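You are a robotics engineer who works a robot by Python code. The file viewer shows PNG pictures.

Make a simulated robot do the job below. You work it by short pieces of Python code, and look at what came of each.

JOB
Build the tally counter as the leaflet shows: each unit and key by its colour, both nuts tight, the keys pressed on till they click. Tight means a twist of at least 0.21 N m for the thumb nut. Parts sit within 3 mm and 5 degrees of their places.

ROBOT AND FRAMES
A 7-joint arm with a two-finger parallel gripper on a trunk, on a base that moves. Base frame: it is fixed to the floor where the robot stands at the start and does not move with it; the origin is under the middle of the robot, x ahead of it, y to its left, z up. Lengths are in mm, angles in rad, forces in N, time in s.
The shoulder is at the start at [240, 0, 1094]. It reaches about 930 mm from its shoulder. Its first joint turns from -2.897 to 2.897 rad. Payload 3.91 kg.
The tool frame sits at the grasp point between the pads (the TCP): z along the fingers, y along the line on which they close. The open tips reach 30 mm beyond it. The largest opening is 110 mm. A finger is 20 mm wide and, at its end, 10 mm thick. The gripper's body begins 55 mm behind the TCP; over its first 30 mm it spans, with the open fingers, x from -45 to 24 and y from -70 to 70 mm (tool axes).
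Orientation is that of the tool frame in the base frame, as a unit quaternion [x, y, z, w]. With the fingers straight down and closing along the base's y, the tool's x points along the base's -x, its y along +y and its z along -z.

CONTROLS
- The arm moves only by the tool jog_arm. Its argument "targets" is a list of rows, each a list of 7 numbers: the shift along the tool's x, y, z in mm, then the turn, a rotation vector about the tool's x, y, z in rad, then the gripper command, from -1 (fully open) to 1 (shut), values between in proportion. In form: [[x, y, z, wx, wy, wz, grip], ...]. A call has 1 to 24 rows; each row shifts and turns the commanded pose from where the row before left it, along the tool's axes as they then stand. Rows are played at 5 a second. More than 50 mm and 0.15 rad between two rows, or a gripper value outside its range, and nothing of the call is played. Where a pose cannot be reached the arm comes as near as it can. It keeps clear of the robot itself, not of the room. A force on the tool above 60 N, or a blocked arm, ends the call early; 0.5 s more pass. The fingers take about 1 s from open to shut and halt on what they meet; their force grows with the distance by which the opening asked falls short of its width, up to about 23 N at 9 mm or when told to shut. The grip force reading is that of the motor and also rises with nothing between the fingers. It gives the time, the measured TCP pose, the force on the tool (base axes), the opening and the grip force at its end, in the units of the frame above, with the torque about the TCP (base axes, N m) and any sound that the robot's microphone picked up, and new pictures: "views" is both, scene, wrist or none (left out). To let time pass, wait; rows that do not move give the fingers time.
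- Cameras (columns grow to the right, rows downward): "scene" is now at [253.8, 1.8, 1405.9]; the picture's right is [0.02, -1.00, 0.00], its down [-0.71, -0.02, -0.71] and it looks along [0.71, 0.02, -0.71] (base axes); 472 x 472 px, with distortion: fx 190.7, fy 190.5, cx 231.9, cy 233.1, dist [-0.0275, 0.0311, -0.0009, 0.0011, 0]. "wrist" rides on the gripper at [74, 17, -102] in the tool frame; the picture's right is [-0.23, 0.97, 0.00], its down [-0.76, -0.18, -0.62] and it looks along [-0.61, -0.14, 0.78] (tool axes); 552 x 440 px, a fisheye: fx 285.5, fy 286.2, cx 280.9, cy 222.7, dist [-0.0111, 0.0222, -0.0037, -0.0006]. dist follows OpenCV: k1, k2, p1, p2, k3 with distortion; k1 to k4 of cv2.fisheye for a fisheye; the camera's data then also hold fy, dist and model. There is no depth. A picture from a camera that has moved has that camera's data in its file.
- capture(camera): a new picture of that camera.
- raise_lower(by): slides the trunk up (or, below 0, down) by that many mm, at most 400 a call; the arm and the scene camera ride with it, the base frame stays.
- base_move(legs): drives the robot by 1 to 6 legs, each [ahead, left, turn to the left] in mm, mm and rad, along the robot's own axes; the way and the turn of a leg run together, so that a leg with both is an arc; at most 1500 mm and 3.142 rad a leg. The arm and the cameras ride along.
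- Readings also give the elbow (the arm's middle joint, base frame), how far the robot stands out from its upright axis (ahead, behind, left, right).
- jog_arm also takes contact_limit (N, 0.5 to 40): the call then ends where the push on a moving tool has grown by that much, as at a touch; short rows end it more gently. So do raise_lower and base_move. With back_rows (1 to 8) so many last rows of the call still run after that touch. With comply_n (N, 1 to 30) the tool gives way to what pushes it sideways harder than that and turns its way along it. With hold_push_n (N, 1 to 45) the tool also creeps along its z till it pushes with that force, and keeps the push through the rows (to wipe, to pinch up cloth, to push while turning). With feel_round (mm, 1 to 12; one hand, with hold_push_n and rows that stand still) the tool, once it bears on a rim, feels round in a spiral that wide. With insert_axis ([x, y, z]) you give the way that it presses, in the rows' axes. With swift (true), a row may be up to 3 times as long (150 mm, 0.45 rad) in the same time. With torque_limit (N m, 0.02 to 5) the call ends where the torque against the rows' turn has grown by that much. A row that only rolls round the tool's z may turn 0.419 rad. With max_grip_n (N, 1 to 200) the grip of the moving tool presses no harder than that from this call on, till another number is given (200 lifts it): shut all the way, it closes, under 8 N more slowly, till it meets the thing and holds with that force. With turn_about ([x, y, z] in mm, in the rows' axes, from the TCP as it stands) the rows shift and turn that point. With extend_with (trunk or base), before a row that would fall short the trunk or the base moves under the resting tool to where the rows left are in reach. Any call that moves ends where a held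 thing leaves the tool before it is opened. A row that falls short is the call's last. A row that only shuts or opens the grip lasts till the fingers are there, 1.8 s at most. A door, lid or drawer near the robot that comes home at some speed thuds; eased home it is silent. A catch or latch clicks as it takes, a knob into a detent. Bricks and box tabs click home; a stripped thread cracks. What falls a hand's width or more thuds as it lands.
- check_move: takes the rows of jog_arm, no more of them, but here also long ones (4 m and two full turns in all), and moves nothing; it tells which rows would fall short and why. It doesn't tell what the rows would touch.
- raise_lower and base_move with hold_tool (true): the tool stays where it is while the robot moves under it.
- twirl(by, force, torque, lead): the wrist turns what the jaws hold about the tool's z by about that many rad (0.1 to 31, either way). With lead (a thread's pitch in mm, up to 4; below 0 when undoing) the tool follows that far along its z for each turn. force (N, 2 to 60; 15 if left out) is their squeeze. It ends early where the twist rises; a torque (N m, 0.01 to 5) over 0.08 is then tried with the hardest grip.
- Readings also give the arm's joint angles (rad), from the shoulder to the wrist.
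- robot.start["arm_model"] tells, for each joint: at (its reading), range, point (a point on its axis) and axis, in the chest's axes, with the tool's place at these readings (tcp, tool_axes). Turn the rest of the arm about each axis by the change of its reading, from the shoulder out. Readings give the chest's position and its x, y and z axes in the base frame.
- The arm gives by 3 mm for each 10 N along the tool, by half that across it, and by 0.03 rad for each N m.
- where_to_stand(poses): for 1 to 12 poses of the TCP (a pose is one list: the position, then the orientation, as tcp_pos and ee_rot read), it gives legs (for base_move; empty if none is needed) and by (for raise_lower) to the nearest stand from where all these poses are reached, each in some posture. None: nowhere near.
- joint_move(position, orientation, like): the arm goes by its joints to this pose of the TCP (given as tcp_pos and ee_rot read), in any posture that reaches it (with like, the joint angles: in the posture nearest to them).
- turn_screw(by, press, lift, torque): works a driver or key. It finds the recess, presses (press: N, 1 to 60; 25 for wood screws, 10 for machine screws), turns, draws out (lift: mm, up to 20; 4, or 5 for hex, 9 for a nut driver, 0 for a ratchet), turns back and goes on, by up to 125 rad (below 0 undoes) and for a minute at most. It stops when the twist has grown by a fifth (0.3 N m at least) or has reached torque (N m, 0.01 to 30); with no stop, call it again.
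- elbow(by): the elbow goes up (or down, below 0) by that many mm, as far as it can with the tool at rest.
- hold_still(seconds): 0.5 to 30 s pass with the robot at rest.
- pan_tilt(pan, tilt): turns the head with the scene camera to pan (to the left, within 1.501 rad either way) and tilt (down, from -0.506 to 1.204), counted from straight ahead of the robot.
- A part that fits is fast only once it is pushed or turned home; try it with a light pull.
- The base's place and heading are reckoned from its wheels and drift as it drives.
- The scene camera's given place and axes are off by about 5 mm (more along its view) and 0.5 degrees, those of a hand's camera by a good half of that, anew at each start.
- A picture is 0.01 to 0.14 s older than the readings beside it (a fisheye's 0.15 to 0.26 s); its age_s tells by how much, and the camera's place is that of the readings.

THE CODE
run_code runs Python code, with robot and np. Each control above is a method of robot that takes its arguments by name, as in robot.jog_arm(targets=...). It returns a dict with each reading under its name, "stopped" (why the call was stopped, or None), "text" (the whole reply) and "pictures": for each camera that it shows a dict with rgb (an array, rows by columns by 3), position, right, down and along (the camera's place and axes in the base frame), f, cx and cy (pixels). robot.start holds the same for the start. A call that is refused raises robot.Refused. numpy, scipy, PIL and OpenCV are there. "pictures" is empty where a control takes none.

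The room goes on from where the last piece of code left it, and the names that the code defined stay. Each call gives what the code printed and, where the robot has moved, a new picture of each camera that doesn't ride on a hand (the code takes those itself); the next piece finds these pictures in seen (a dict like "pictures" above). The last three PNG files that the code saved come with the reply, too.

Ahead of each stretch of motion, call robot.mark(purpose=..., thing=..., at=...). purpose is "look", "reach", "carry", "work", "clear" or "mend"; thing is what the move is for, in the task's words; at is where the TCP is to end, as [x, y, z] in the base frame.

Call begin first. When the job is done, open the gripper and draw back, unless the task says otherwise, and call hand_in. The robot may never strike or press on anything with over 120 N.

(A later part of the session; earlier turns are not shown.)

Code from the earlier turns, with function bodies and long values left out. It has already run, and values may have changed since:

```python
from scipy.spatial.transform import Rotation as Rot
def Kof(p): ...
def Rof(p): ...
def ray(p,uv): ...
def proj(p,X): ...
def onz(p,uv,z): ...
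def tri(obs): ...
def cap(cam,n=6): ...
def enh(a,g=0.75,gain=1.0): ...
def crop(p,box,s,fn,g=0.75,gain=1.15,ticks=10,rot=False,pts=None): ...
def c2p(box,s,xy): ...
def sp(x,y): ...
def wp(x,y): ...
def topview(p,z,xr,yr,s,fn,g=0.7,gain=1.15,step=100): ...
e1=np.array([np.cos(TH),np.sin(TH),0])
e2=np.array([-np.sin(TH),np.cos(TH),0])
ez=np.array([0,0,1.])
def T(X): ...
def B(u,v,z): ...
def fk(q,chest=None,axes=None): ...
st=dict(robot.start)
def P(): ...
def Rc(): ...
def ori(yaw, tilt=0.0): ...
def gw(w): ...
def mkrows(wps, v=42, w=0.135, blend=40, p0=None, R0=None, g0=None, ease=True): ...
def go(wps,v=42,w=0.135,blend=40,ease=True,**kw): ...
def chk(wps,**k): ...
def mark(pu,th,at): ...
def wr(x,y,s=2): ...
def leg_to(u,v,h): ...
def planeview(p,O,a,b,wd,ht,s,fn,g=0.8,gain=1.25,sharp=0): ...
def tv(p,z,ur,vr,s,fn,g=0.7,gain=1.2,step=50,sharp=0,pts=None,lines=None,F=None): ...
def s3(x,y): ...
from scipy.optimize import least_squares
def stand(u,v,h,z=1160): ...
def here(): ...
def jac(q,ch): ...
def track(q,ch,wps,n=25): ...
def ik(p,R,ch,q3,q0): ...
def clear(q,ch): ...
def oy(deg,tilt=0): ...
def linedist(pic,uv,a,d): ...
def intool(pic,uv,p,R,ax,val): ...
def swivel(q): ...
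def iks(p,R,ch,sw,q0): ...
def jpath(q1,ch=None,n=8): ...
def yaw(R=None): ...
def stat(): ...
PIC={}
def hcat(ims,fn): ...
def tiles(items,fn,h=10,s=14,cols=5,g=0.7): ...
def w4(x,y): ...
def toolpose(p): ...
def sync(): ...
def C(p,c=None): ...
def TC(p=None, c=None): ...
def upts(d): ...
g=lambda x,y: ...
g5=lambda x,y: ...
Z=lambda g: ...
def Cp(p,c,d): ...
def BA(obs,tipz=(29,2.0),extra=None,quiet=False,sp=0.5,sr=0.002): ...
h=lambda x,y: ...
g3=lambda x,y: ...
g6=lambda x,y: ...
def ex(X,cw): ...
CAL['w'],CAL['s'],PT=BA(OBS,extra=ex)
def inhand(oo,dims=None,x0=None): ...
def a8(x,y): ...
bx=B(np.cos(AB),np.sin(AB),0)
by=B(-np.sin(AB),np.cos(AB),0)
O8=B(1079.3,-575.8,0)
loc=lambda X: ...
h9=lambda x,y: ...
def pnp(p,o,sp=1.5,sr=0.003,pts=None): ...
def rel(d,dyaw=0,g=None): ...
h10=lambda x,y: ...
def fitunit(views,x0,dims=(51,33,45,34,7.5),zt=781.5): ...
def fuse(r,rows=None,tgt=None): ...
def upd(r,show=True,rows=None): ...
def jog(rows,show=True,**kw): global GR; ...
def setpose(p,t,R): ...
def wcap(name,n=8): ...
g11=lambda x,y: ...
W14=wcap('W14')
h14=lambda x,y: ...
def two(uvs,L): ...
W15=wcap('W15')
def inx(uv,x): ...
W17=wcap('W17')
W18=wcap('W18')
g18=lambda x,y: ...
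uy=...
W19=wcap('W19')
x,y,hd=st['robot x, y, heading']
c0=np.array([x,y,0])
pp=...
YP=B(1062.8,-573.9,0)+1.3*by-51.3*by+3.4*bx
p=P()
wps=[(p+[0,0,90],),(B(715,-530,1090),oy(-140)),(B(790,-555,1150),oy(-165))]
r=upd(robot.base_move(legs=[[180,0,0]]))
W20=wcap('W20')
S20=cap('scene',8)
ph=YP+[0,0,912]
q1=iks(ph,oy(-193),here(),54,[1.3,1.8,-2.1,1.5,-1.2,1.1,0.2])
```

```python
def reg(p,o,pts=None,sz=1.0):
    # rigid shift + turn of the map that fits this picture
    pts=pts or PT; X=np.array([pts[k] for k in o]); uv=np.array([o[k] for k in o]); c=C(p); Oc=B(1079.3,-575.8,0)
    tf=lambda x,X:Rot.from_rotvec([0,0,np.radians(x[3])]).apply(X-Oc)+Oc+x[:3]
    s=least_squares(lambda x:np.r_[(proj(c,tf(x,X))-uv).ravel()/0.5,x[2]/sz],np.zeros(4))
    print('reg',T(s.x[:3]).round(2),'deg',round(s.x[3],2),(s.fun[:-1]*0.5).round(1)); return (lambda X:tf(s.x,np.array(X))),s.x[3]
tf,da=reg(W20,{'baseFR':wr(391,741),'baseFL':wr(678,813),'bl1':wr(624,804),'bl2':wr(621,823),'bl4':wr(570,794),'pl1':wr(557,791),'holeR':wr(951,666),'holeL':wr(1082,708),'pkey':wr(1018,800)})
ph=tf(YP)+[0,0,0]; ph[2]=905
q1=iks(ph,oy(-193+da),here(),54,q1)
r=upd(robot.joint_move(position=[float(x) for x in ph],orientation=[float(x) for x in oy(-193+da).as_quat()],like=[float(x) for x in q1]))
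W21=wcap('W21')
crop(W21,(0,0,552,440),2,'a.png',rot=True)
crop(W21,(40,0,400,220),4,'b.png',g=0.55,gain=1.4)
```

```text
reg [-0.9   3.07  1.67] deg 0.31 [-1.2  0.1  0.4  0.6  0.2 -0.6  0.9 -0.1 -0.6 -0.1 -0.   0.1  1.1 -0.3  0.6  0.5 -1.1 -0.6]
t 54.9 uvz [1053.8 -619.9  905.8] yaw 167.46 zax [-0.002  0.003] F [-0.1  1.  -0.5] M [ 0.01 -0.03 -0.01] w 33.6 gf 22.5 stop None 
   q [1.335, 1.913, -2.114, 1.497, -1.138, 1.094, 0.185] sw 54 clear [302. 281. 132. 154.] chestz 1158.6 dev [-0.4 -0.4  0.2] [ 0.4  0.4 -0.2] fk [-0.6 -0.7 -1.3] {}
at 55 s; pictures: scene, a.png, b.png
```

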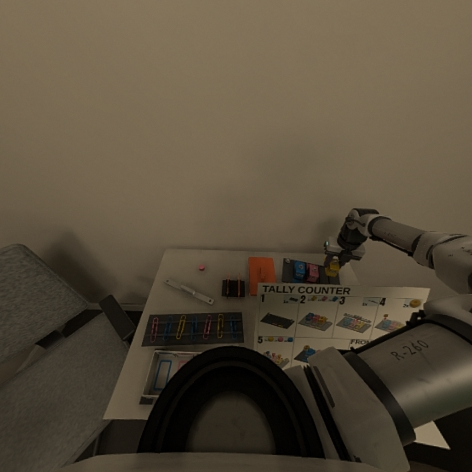

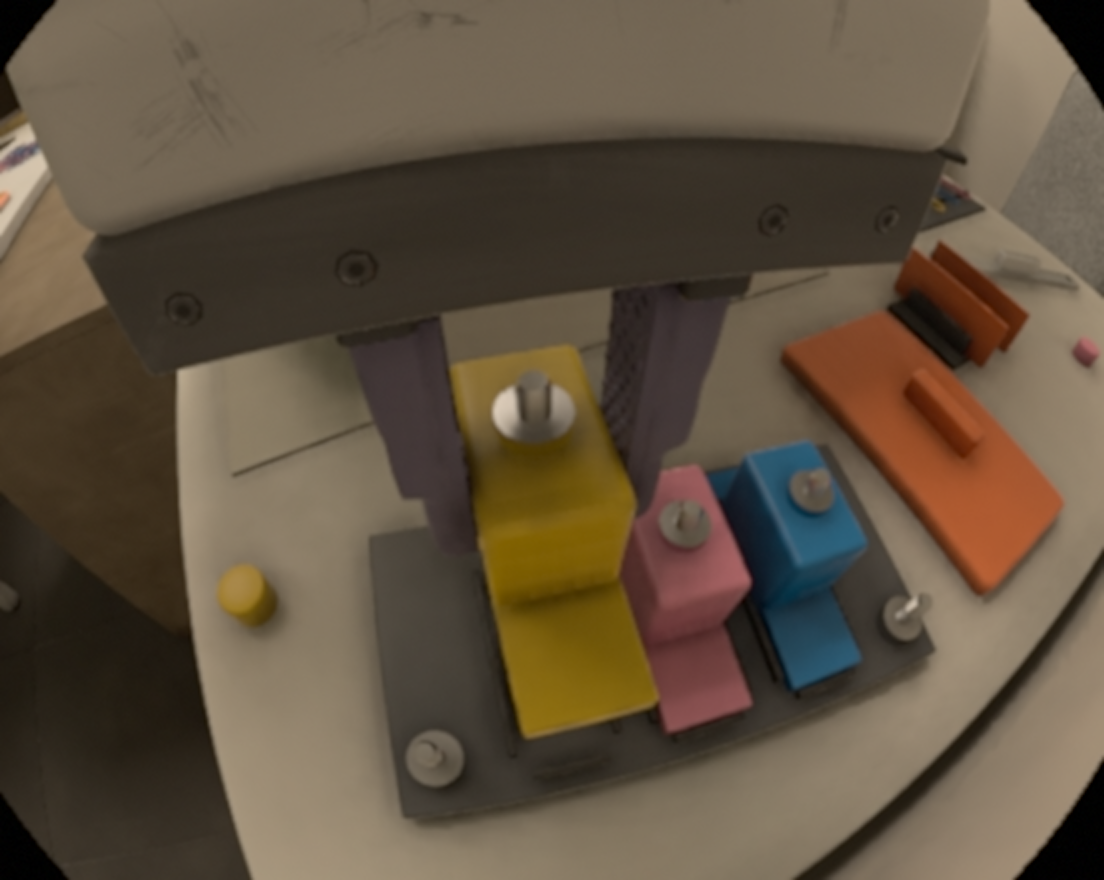

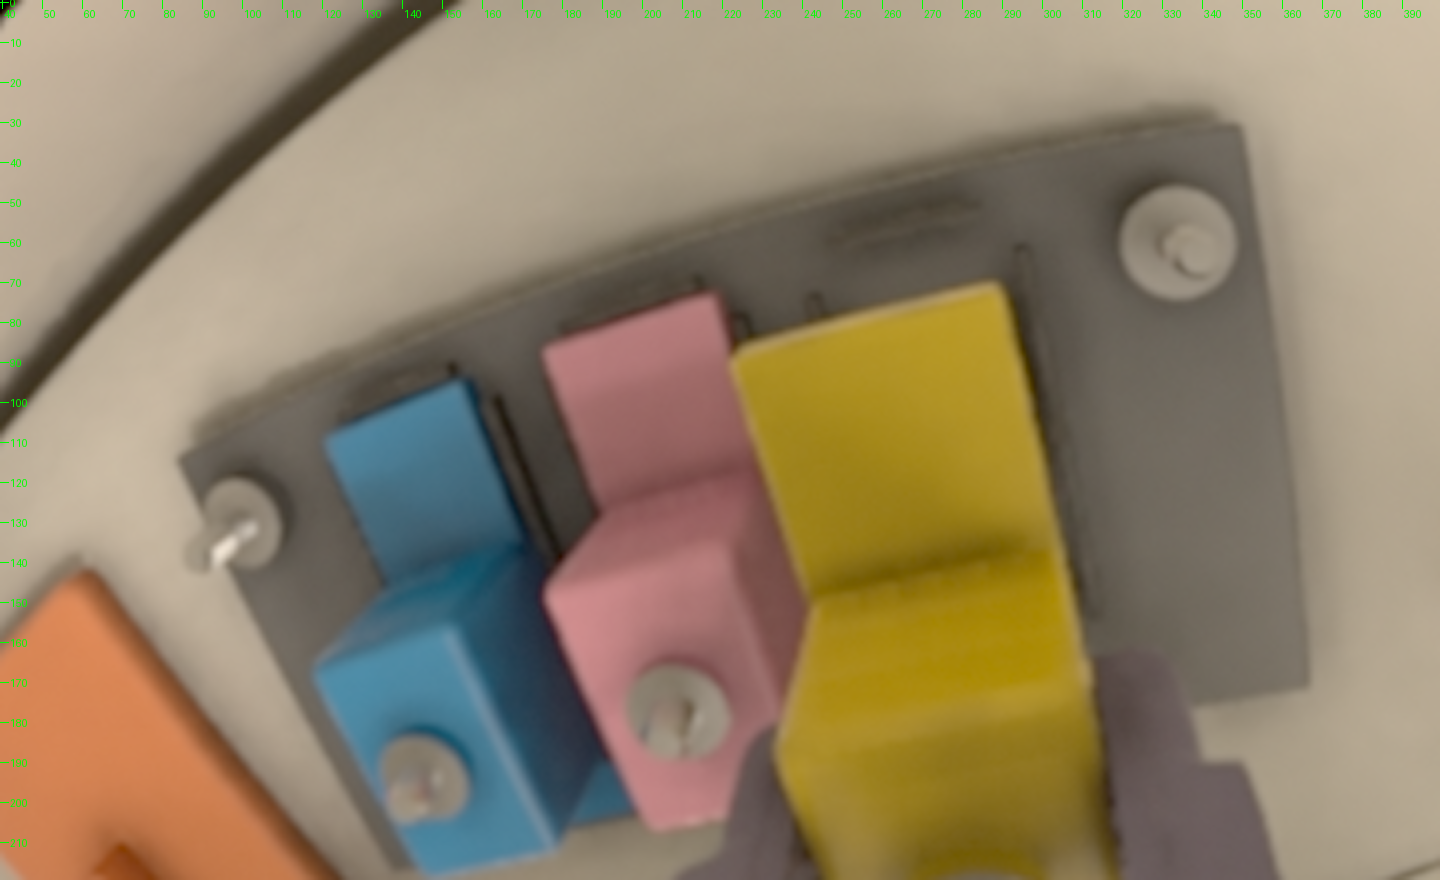

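```python
g21=lambda x,y:c2p((40,0),4,(x,y)); g19=lambda x,y:c2p((180,30),5,(x,y))
c=C(W21)
for n,xy,z in [('BR',(1241,122),793),('BL',(176,458),793),('FR',(1311,686),793),('bossR',(1178,242),801),('bossL',(242,523),801),('railR b',(1022,246),797),('railR f',(1095,618),797),('railL b',(815,295),797),('ptab1',(540,347),801),('ptab2',(716,288),801),('btab1',(322,440),801),('btab2',(464,379),801),('pcol',(678,712),843),('bcol',(424,778),843)]:
    print(n,loc(onz(c,g21(*xy),z)))
print('ytab',[loc(onz(c,g21(*xy),P()[2]-38.5)) for xy in [(727,358),(1004,286)]],'tcp',loc(P()))
print('ytab tool',onz(TC(),np.array([g19(212,303),g19(556,212),g19(326,602),g21(727,358),g21(1004,286),g21(815,602)]),38.5))
pt=(onz(c,g21(540,347),801)+onz(c,g21(716,288),801))/2; yt=(onz(c,g21(727,358),P()[2]-38.5)+onz(c,g21(1004,286),P()[2]-38.5))/2
rl=(onz(c,g21(1022,246),797)+onz(c,g21(815,295),797))/2
dx=(pt-yt)@bx; dy=(rl-yt)@by; print(dx,dy)
assert abs(dx)<4 and abs(dy)<4
p=P()+dx*bx+dy*by; p[2]=850
go([(p,oy(-193+da))],v=25)
W22=wcap('W22')
crop(W22,(0,20,400,260),3.6,'a.png',g=0.55,gain=1.4)
crop(W22,(120,30,340,180),6.5,'b.png',g=0.55,gain=1.5)
```

```text
BR [  51.7 -112.5]
BL [ 52.2 113.5]
FR [ -65.7 -112.3]
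bossR [ 32.3 -96.2]
bossL [33.  97.7]
railR b [ 36.1 -69.7]
railR f [-39.  -68.8]
railL b [ 36.  -32.4]
ptab1 [42.7 18.2]
ptab2 [ 42.6 -16.6]
btab1 [42.  69.9]
btab2 [42.1 35.1]
pcol [-17.7   1.4]
bcol [-17.6  53.5]
ytab [array([ 39.6, -31.3]), array([ 39.9, -65.4])] tcp [-15.1 -48.6]
ytab tool [[ 54.158 -16.791  38.5  ]
 [ 54.508  17.099  38.5  ]
 [ 20.255 -15.143  38.5  ]
 [ 54.785 -16.929  38.5  ]
 [ 54.959  17.105  38.5  ]
 [ 20.394 -15.902  38.5  ]]
2.9279340208283497 -2.706629991237369
t 56.2 uvz [1056.4 -623.5  849.8] yaw 167.32 zax [ 0.002 -0.003] F [ 0.2 -0.4 -0.2] M [-0.01  0.01  0.01] w 33.6 gf 22.7 stop None 
   q [1.302, 1.822, -2.175, 1.456, -1.204, 1.021, 0.201] sw 54 clear [280. 246.  92. 156.] chestz 1158.7 dev [-0.2 -1.  -0.3] [ 0.7  0.4 -0.1] fk [ 0.5 -0.2 -1.6] {"joints allow a turn about the tool's z of": [2.967, -3.142]}
at 56 s; pictures: scene, a.png, b.png
```

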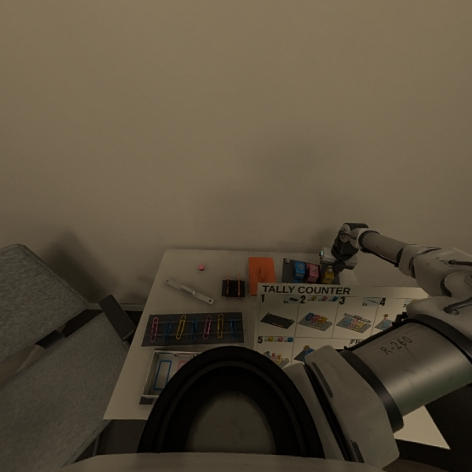

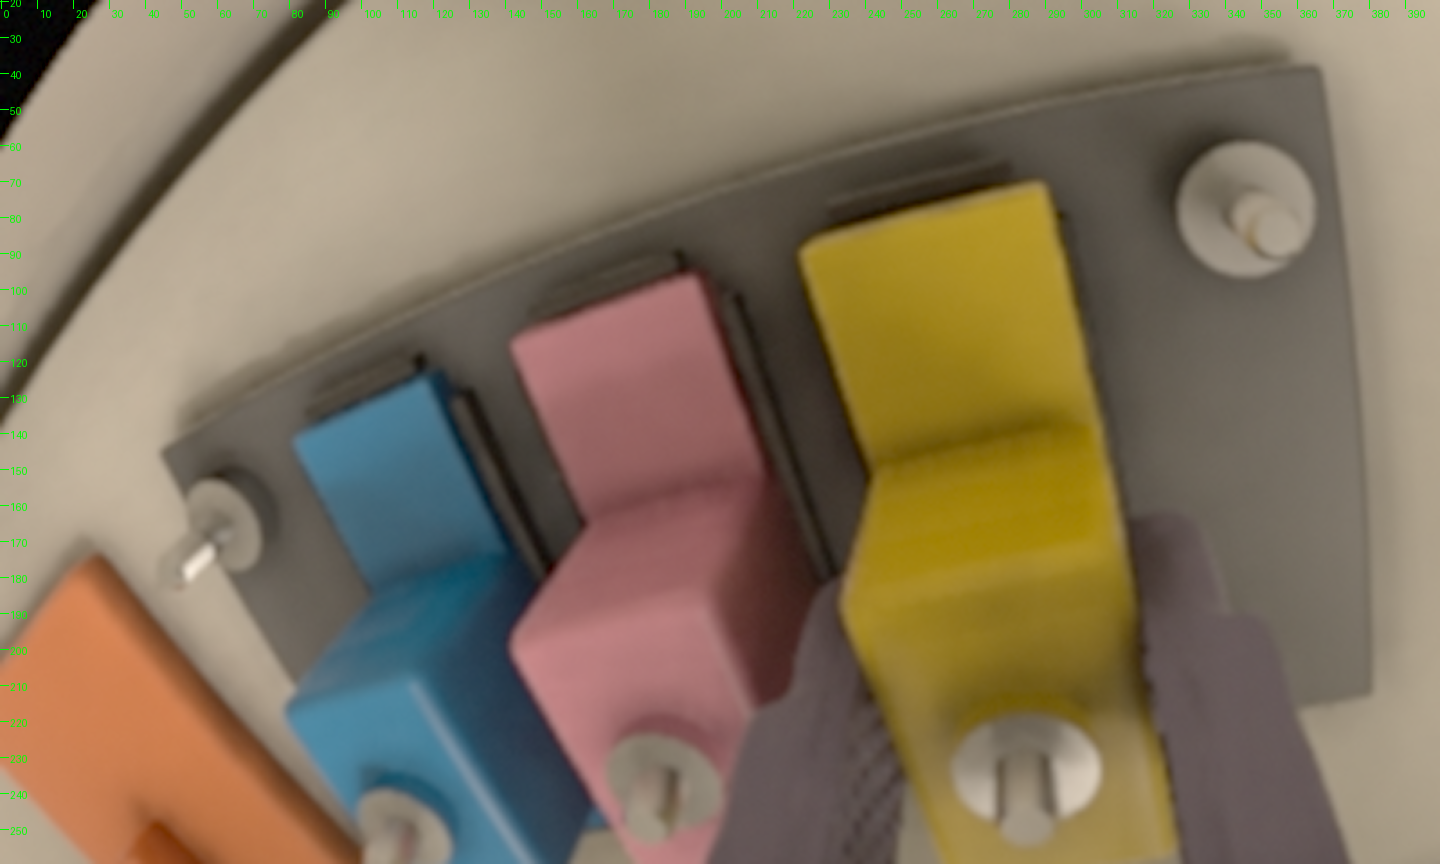

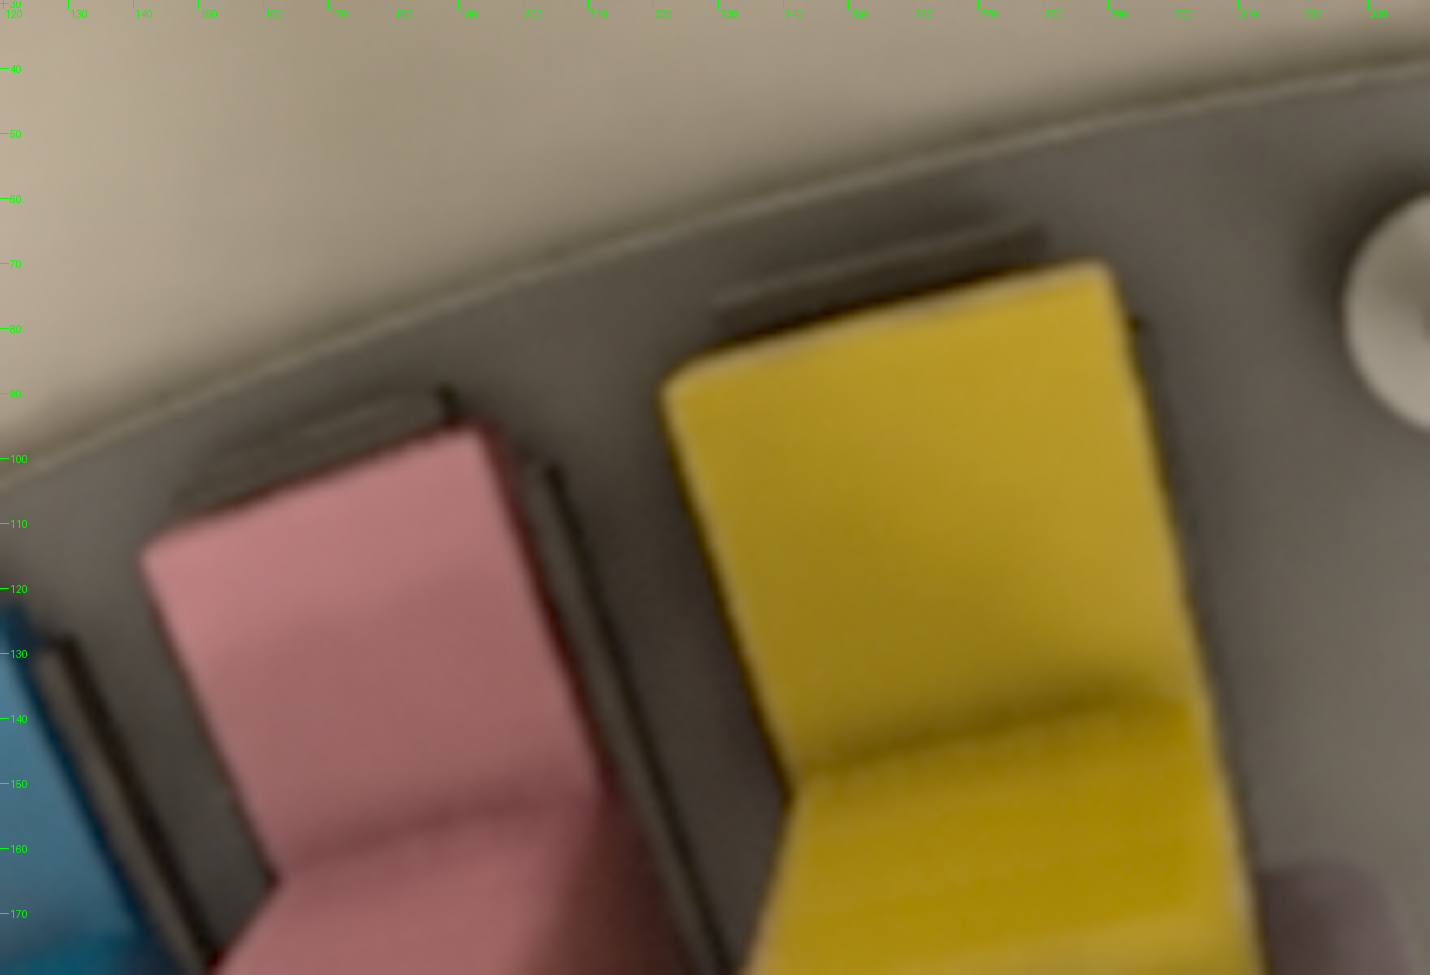

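```python
g22=lambda x,y:c2p((0,20),3.6,(x,y)); k22=lambda x,y:c2p((120,30),6.5,(x,y))
c=C(W22)
for n,uv,z in [('BR',g22(1322,63),793),('BL',g22(159,452),793),('FR',g22(1373,693),793),('bossR',g22(1246,208),801),('bossL',g22(224,525),801),('stop0',k22(714,313),797),('stop1',k22(1046,238),797),('prail b',k22(533,466),797),('prail f',k22(695,960),797),('railR b',k22(1138,322),793),('ptab1',k22(137,556),801),('ptab2',k22(476,424),801),('ptab3',k22(280,882),801),('btab1',g22(291,440),801),('btab2',g22(428,373),801),('ytab1',k22(660,388),P()[2]-38.5),('ytab2',k22(1112,262),P()[2]-38.5),('ytab3',k22(797,790),P()[2]-38.5),('ytab4',k22(1212,705),P()[2]-38.5)]:
    print(n,loc(onz(c,uv,z)))
print(loc(P()))
for n,a,b in [('BR',(1241,122),(1322,63)),('BL',(176,458),(159,452)),('FR',(1311,686),(1373,693)),('bossR',(1178,242),(1246,208)),('bossL',(242,523),(224,525)),('topR',(1197,254),(1277,231)),('topL',(200,556),(176,570)),('btab1',(322,440),(291,440))]:
    X,e=tri([(C(W21),g21(*a)),(c,g22(*b))]); print(n,loc(X),round(X[2],1),e)
```

```text
BR [  52.6 -112.2]
BL [ 53.1 112.1]
FR [ -63.7 -111.4]
bossR [ 33.4 -95.7]
bossL [34.1 96. ]
stop0 [ 45.8 -37.1]
stop1 [ 45.  -64.2]
prail b [ 37.7 -18.4]
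prail f [-11.7 -16.9]
railR b [ 35.9 -69.8]
ptab1 [42.8 17.7]
ptab2 [ 43.3 -16.3]
ptab3 [ 8.9 17.8]
btab1 [43.2 68.6]
btab2 [43.6 34.1]
ytab1 [ 43.  -34.5]
ytab2 [ 43.9 -68.8]
ytab3 [  8.3 -35. ]
ytab4 [  7.8 -68.9]
[-11.7 -51.6]
BR [  51.6 -114.8] 783.2 [array([ 0.1, -0.4]), array([-0.1,  0.5])]
BL [ 52.4 117.7] 788.2 [array([-0.2, -0.4]), array([0.3, 0.4])]
FR [ -71.5 -114.3] 783.4 [array([-0.2,  0.1]), array([ 0.2, -0.1])]
bossR [ 30.  -98.7] 784.1 [array([ 0., -0.]), array([-0.,  0.])]
bossL [ 32.6 102.7] 794.9 [array([-0.3, -0.4]), array([0.3, 0.4])]
topR [ 30.7 -98.2] 807.6 [array([ 0.2, -0.1]), array([-0.2,  0.2])]
topL [ 32.2 103.4] 811.7 [array([-0.2, -0.3]), array([0.3, 0.3])]
btab1 [41.9 73.9] 795.2 [array([-0.3, -0.5]), array([0.4, 0.5])]
at 56 s; pictures: none, as the robot has not moved
```

```python
r=jog([rel(-0.6*bx+0.6*by+[0,0,-1.5],-0.4)]+[rel([0,0,-1.7])]*6,contact_limit=5)
W23=wcap('W23')
crop(W23,(0,20,400,260),3.6,'a.png',g=0.55,gain=1.4)
```

```text
t 58.0 uvz [1056.1 -623.1  838.4] yaw 166.95 zax [ 0.003 -0.003] F [ 1.2 -0.3  1.8] M [ 0.05  0.03 -0.01] w 33.6 gf 22.8 stop None 
   q [1.295, 1.805, -2.187, 1.447, -1.213, 1.011, 0.211] sw 54 clear [274. 240.  85. 156.] chestz 1158.8 dev [ 0.6 -0.6  0.5] [-0.3 -0.4  0.5] fk [ 0.2 -0.1 -0.7] {"joints allow a turn about the tool's z of": [2.967, -3.142]}
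at 58 s; pictures: scene, a.png
```

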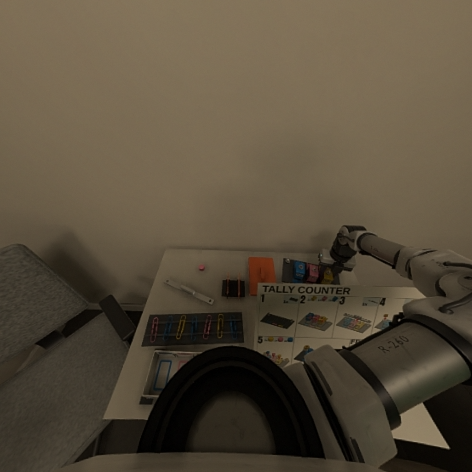

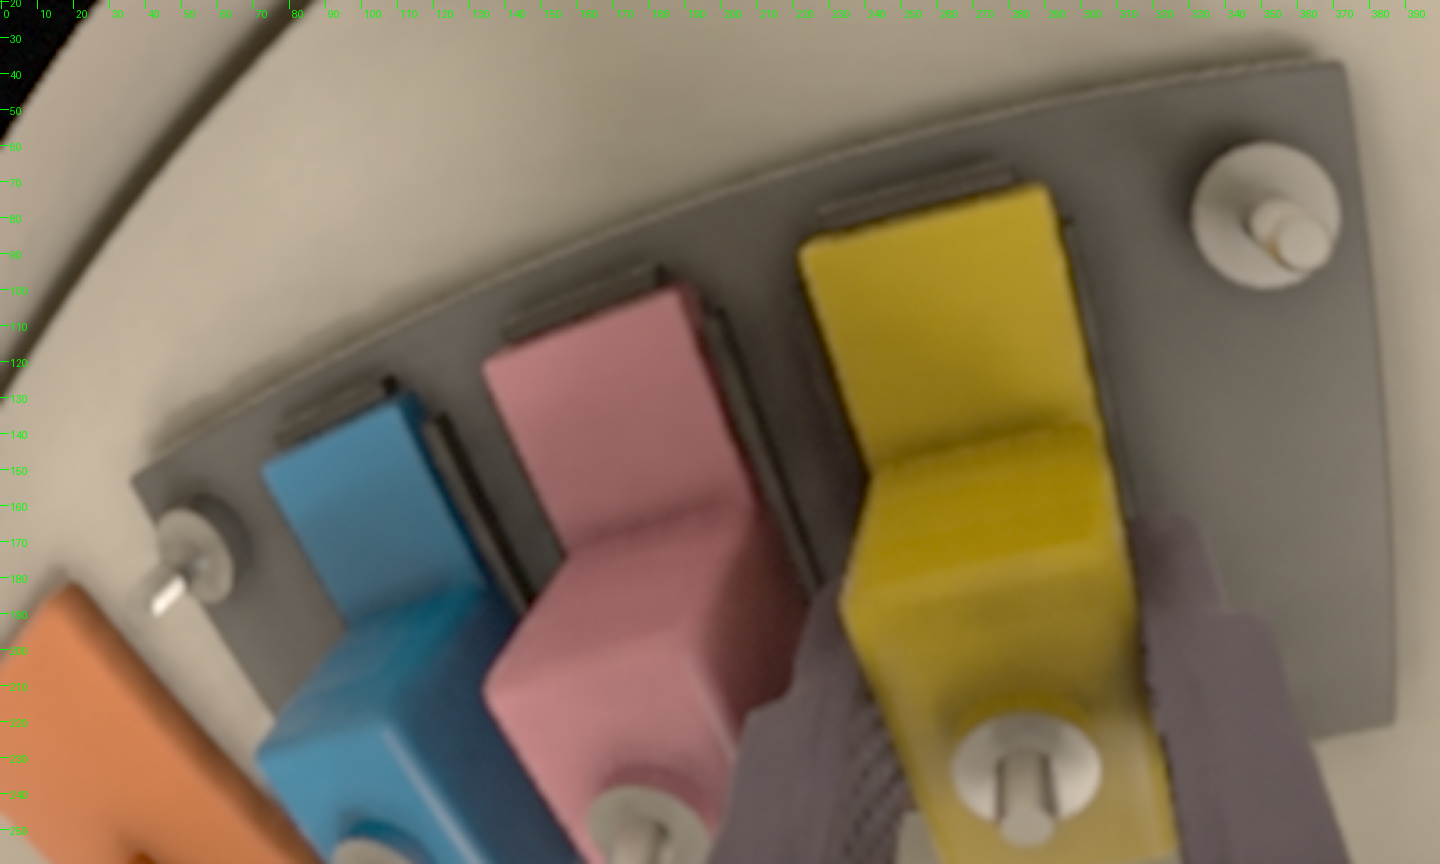

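```python
p=P(); mark('clear','yellow unit',p+[0,0,60])
jog([Z(gw(41))])
W24=wcap('W24')
bc=tf((PT['holeL']+PT['holeR'])/2); bd=tf(PT['holeL'])-tf(PT['holeR']); bd[2]=0; bd/=np.linalg.norm(bd); g0=bc+9*bd
yb=np.degrees(np.arctan2(-bd@e2,-bd@e1)); print(T(g0),yb)
mark('reach','bar',[g0[0],g0[1],820])
wps=[(p+[0,0,85],),(B(1050,-480,935),oy(-165),gw(34)),(B(1010,-150,915),oy(yb)),([g0[0],g0[1],878],)]
chk(wps)
go(wps,blend=35)
W25=wcap('W25')
crop(W25,(0,0,552,440),2,'a.png',rot=True)
crop(W25,(200,0,360,310),4,'b.png',g=0.9,gain=1.3)
```

```text
t 58.8 uvz [1056.  -623.1  838.1] yaw 166.95 zax [ 0.003 -0.003] F [-0.9  0.2  0.5] M [-0.03  0.01  0.02] w 40.4 gf 0.1 stop None 
   q [1.295, 1.803, -2.187, 1.445, -1.213, 1.009, 0.211] sw 54 clear [273. 239.  84. 156.] chestz 1158.7 dev [ 0.3 -0.1 -0.7] [-0.5 -0.  -0.3] fk [ 0.7 -0.5 -1.4] {'mean force': [-0.15, 0.26, 0.95], "joints allow a turn about the tool's z of": [2.967, -3.142]}
[986.59  -66.034 786.81 ] -112.79151046180019
17 rows: every row is in reach
t 62.8 uvz [988.1 -65.7 876.8] yaw -112.98 zax [-0.    -0.001] F [0.2 0.9 0.2] M [-0.01  0.01  0.07] w 33.5 gf 0.0 stop None 
   q [0.525, 1.758, -1.904, 2.086, -1.566, 1.19, 0.367] sw 71 clear [176. 180. 153. 260.] chestz 1158.9 dev [ 0.8 -0.1 -0.1] [ 0.5  0.4 -0.9] fk [ 1.1  0.3 -0.8] {"joints allow a turn about the tool's z of": [2.618, -3.316]}
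at 63 s; pictures: scene, a.png, b.png
```

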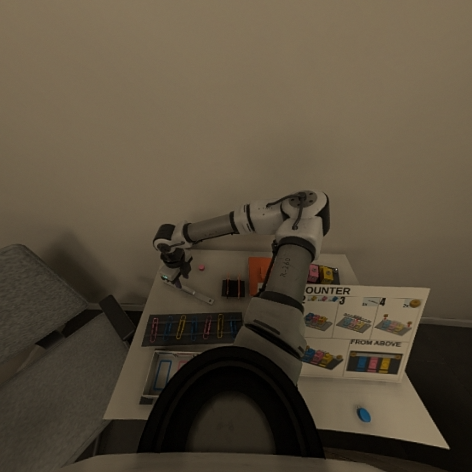

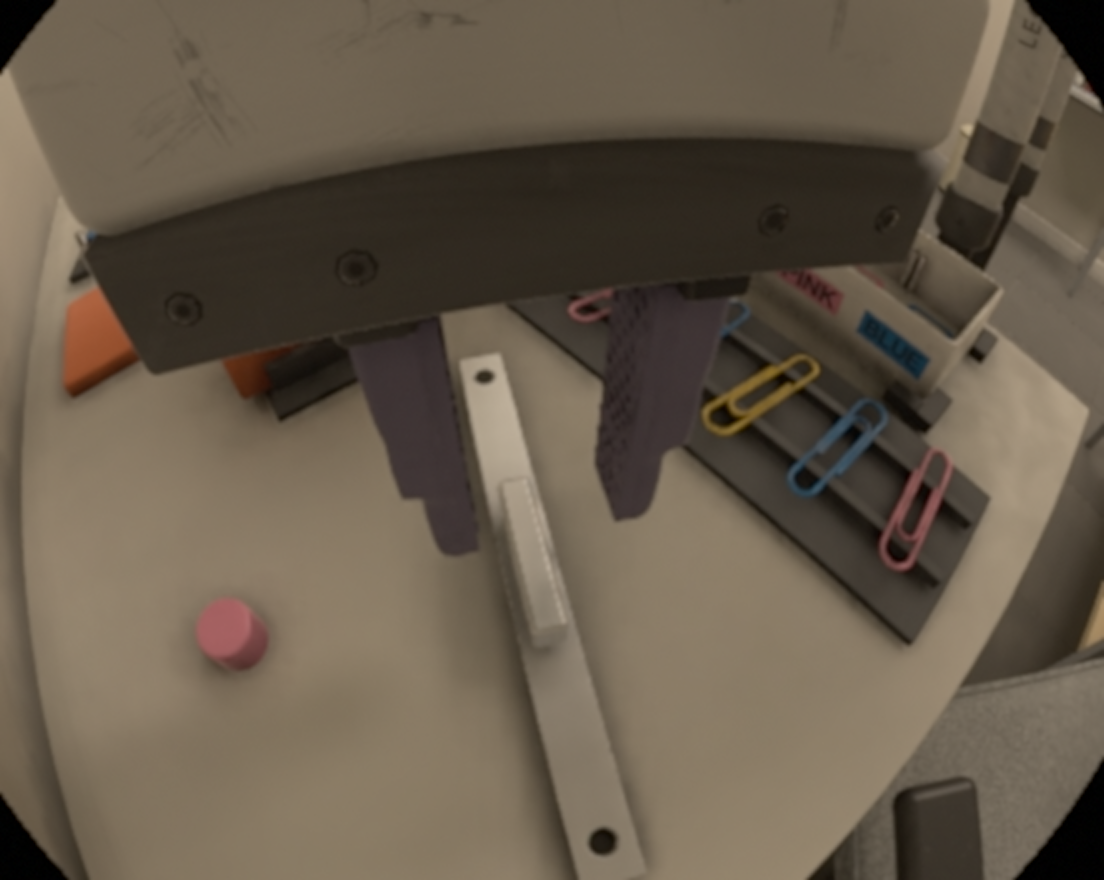

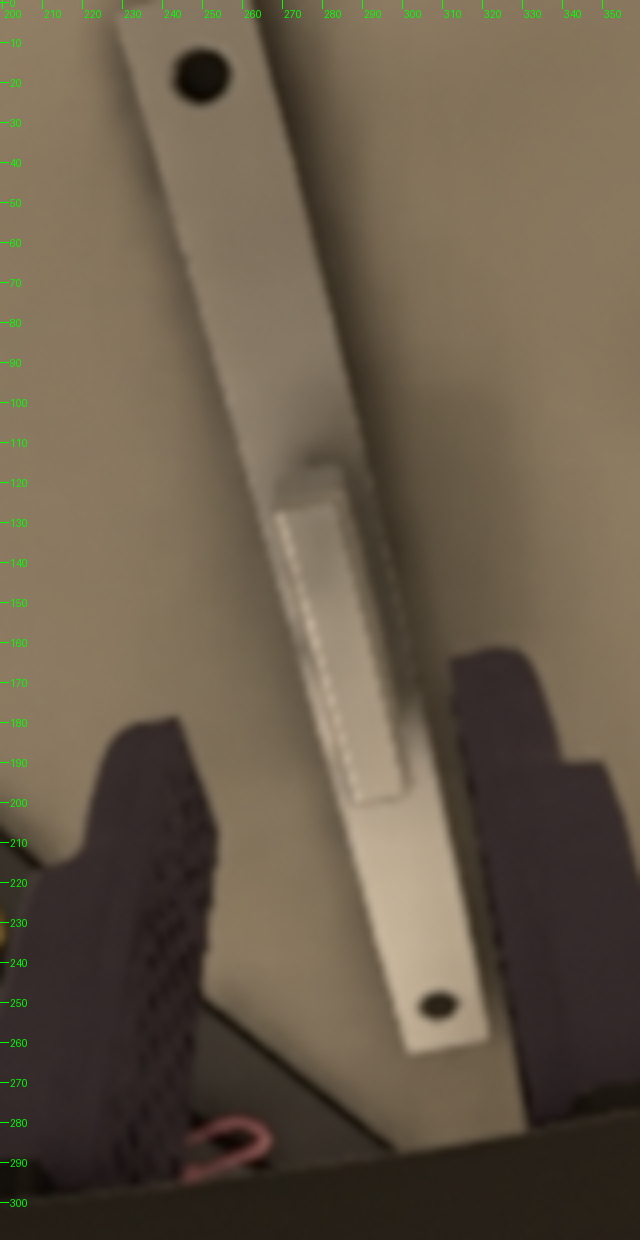

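```python
def circ(c,X0,r0,n=48,wid=0.35,pol=0,ch=None,arc=None,it=3,quiet=False):
    # fit a horizontal circle (normal = z of the camera's frame) at X0's height to the strongest radial edges
    img=np.asarray(c['rgb'],np.float32); img=img.mean(2) if ch is None else (img@np.array(ch,np.float32))
    X=np.array(X0,float); r=r0
    an=np.linspace(0,2*np.pi,n,endpoint=False) if arc is None else np.radians(np.concatenate([np.linspace(a,b,max(3,int(abs(b-a)/6))) for a,b in arc]))
    D=np.c_[np.cos(an),np.sin(an),0*an]
    for _ in range(it):
        rr=np.linspace(r*(1-wid),r*(1+wid),81); uv=proj(c,X+D[:,None]*rr[None,:,None]).astype(np.float32)
        from scipy.ndimage import map_coordinates,gaussian_filter1d
        v=map_coordinates(img,[uv[...,1],uv[...,0]],order=3,mode='nearest'); g=gaussian_filter1d(v,2,axis=1,order=1); g=np.abs(g) if pol==0 else g*pol
        E=X+D*rr[g.argmax(1)][:,None]
        s=least_squares(lambda x:np.hypot(E[:,0]-x[0],E[:,1]-x[1])-x[2],[X[0],X[1],r],loss='cauchy',f_scale=0.15); X[:2]=s.x[:2]; r=s.x[2]
    return X,r,np.median(np.abs(s.fun)),proj(c,E)
g25=lambda x,y:c2p((200,0),4,(x,y))
c=C(W25)
for z in (785,788,791):
    a=circ(c,onz(c,g25(202,76),z),4.5,pol=1); b=circ(c,onz(c,g25(438,1005),z),4.5,pol=1); print(z,T(a[0]),a[1:3],T(b[0]),b[1:3],np.linalg.norm(a[0]-b[0]),T((a[0]+b[0])/2))
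for z in (800,804,808,812):
    F=onz(c,np.array([g25(272,511),g25(340,499),g25(353,806),g25(408,795)]),z); print(z,T(F.mean(0)),np.linalg.norm(F[0]-F[1]),np.linalg.norm(F[0]-F[2]))
print('fin foot',T(onz(c,g25(310,468),787)))
print('pkey',[T(circ(c,onz(c,wr(225,627),z),11,pol=-1,wid=0.2,ch=(1,-1,0))[0]) for z in (793,797)],T(tf(PT['pkey'])))
# studs: symmetric about the plate's middle
for W,L,R_,BL,BR in [(W21,g21(242,523),g21(1178,242),g21(176,458),g21(1241,122)),(W22,g22(224,525),g22(1246,208),g22(159,452),g22(1322,63)),(W23,g22(194,557),g22(1266,214),g22(129,479),g22(1344,59))]:
    c=C(W); pl=[loc(onz(c,BL,793)),loc(onz(c,BR,793))]; print('plate',pl)
    for z in (798,801):
        a=circ(c,onz(c,L,z),10,pol=-1,wid=0.2,arc=[(120,400)]); b=circ(c,onz(c,R_,z),10,pol=-1,wid=0.2); print('  ',z,loc(a[0]),np.round(a[1:3],2),loc(b[0]),np.round(b[1:3],2))
for W,L,BL,FL in [(W14,h14(1102,284),h14(1250,86),h14(54,364)),(W15,h14(1123,327),h14(1281,113),h14(19,409))]:
    c=C(W); print('plate',loc(onz(c,BL,793)),loc(onz(c,FL,793)))
    for z in (798,801): a=circ(c,onz(c,L,z),10,pol=-1,wid=0.2); print('  ',z,loc(a[0]),np.round(a[1:3],2))
```

```text
785 [1022.745   14.72   785.   ] (np.float64(4.467173633526092), np.float64(0.04499288534197676)) [ 944.68  -168.362  785.   ] (np.float64(4.289302623448022), np.float64(0.04176047737248867)) 199.02954512140678 [983.712 -76.821 785.   ]
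788 [1022.911   14.433  788.   ] (np.float64(4.3964260052391095), np.float64(0.039552987681684026)) [ 946.072 -165.768  788.   ] (np.float64(4.22261819384546), np.float64(0.04118967919122518)) 195.90006012016588 [984.492 -75.668 788.   ]
791 [1023.079   14.143  791.   ] (np.float64(4.323208776908017), np.float64(0.03924666588664749)) [ 947.468 -163.172  791.   ] (np.float64(4.154204316307063), np.float64(0.038862951147718316)) 192.76229466658523 [985.273 -74.515 791.   ]
800 [983.132 -77.489 800.   ] 11.073929541538352 59.05806168448475
804 [984.274 -75.804 804.   ] 10.821748616077425 57.71316269486623
808 [985.415 -74.118 808.   ] 10.569567690616498 56.368263705247664
812 [986.557 -72.433 812.   ] 10.317386765155577 55.02336471562914
fin foot [996.436 -48.967 787.   ]
pkey [array([1093.702, -116.276,  793.   ]), array([1092.378, -113.805,  797.   ])] [1092.727 -113.262  795.099]
plate [array([ 52.2, 113.5]), array([  51.7, -112.5])]
   798 [ 32.4 100.5] [10.26  0.05] [ 31.7 -96.7] [10.24  0.05]
   801 [32.8 98. ] [10.12  0.05] [ 32.1 -96.2] [10.09  0.05]
plate [array([ 53.1, 112.1]), array([  52.6, -112.2])]
   798 [ 33.4 100. ] [10.19  0.05] [ 32.5 -96.3] [10.19  0.05]
   801 [34.  96.6] [9.98 0.06] [ 33.1 -95.8] [9.99 0.04]
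plate [array([ 53. , 111.3]), array([  52.7, -112.3])]
   798 [33.3 99.6] [10.17  0.05] [ 32.7 -96.8] [10.18  0.05]
   801 [33.9 96. ] [9.95 0.05] [ 33.3 -96.2] [9.96 0.05]
plate [ 53.2 115.4] [-63.  115.4]
   798 [34.9 98.6] [10.16  0.04]
   801 [34.2 99.2] [9.95 0.05]
plate [ 53. 115.] [-62.8 114.9]
   798 [34.7 98. ] [10.18  0.04]
   801 [33.9 98.7] [9.96 0.05]
at 63 s; pictures: none, as the robot has not moved
```

```python
def height_at(c,uv,X):
    d=ray(c,uv); t=((X-c['position'])[:2]@d[:2])/(d[:2]@d[:2]); return (c['position']+t*d)[2]
for W,L,tp in [(W14,h14(1102,284),h14(1165,322)),(W15,h14(1123,327),h14(1191,378)),(W23,g22(1266,214),g22(1303,244)),(W22,g22(224,525),g22(176,570))]:
    c=C(W); a=circ(c,onz(c,L,801),10,pol=-1,wid=0.2); z=height_at(c,tp,a[0]); print('stud top',z,circ(c,onz(c,tp,z),3,wid=0.25)[1])
mark('reach','bar',B(989,-65.7,821))
jog(mkrows([(B(989,-65.7,821.5),oy(-113.1))],v=22)+[Z(1.0)])
W26=wcap('W26')
crop(W26,(0,0,552,440),2,'a.png',rot=True)
crop(W26,(200,0,360,310),4,'b.png',g=0.9,gain=1.3)
```

```text
stud top 820.05045087792 3.2067552973977307
stud top 819.8333339847876 3.183605454516536
stud top 819.4603195326146 2.955280067952597
stud top 817.1811242470649 2.925474631555439
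t 64.8 uvz [989.1 -65.4 821.2] yaw -113.07 zax [-0.001 -0.   ] F [0.1 0.2 0.2] M [-0.02  0.02 -0.02] w 11.6 gf 23.0 stop None 
   q [0.49, 1.676, -2.009, 2.035, -1.676, 1.133, 0.386] sw 71 clear [152. 151. 126. 261.] chestz 1158.9 dev [-0.4 -0.4 -0. ] [ 0.6  1.  -0.7] fk [ 2.  -0.7 -0.5] {"joints allow a turn about the tool's z of": [2.618, -3.316]}
at 65 s; pictures: scene, a.png, b.png
```

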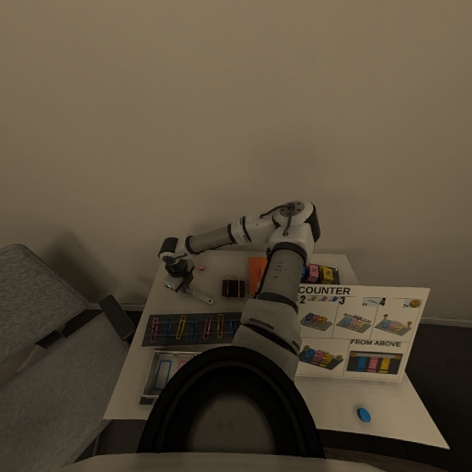

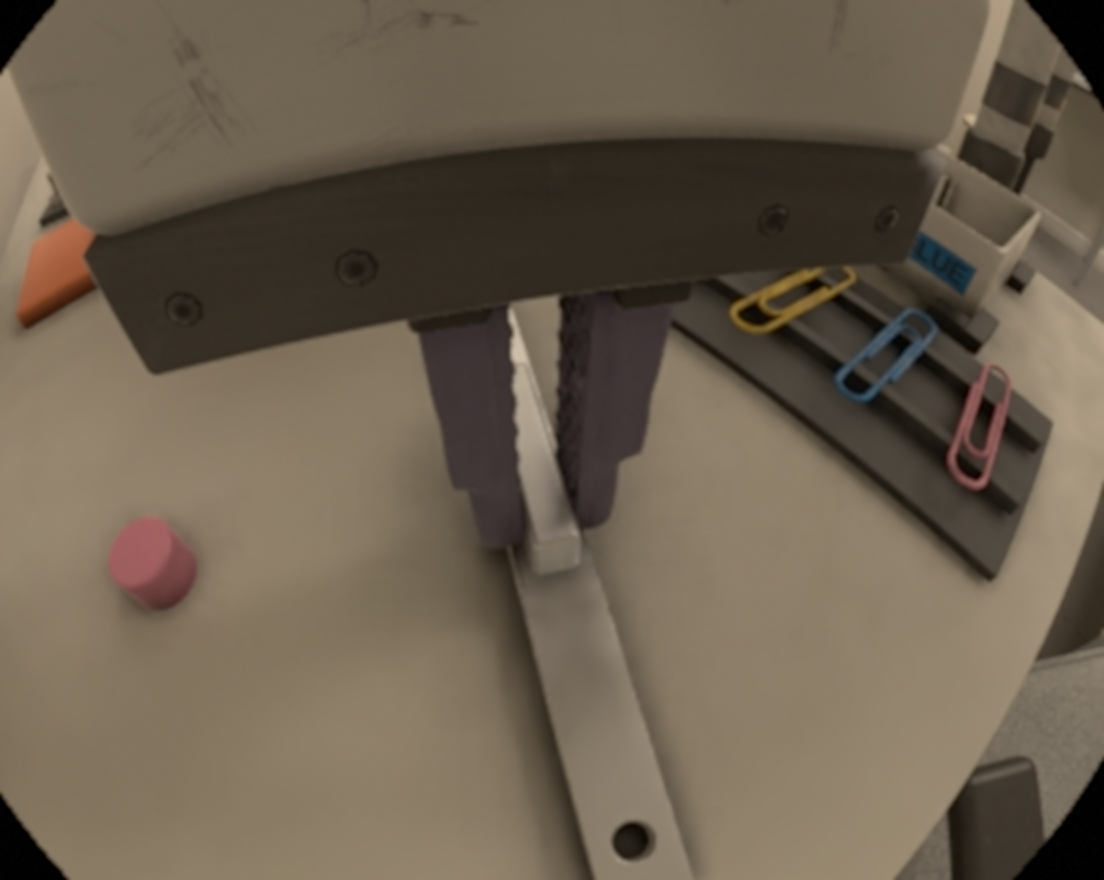

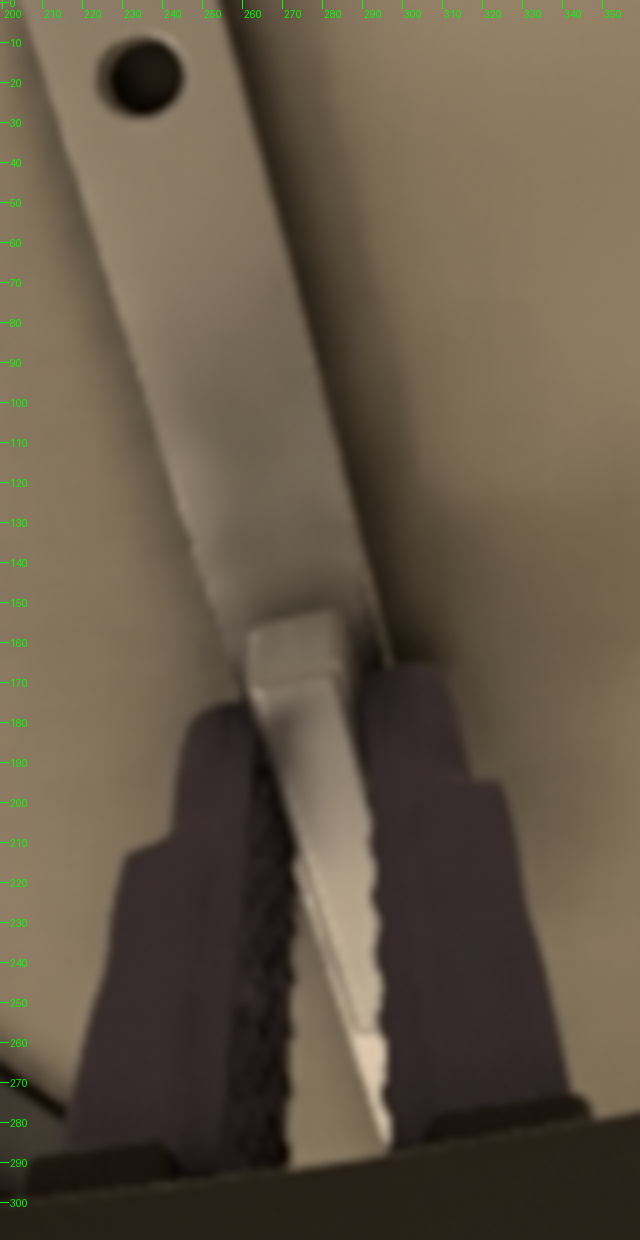

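```python
def L(x,y,z): return O8+x*bx+y*by+z*ez
mark('carry','bar',L(33.5,10.3,841))
p=P()
wps=[(p+[0,0,80],),(B(1050,-300,930),oy(-103)),(L(-2,28,908),)]
go(wps,blend=35)
W27=wcap('W27')
crop(W27,(0,0,552,440),2,'a.png',rot=True)
crop(W27,(200,0,400,310),4,'b.png',g=0.7,gain=1.3)
q=iks(L(33.5,10,840),oy(-103),here(),swivel(st['joint angles']),st['joint angles']);print(q,clear(q,here()))
```

```text
t 68.4 uvz [1084.2 -548.4  908.6] yaw -103.11 zax [ 0.003 -0.002] F [-0.6 -0.4 -1.2] M [ 0.02 -0.02  0.  ] w 11.5 gf 23.1 stop None 
   q [1.326, 1.751, -1.873, 1.585, -1.388, 1.267, -1.129] sw 70 clear [267. 236. 125. 185.] chestz 1158.9 dev [ 0.4 -0.3  0.4] [0.1 0.  0. ] fk [ 1.2 -0.6 -0.6] {"joints allow a turn about the tool's z of": [4.363, -1.745]}
[ 1.222  1.632 -1.955  1.367 -1.426  1.209 -1.229] [211. 179.  81. 214.]
at 68 s; pictures: scene, a.png, b.png
```

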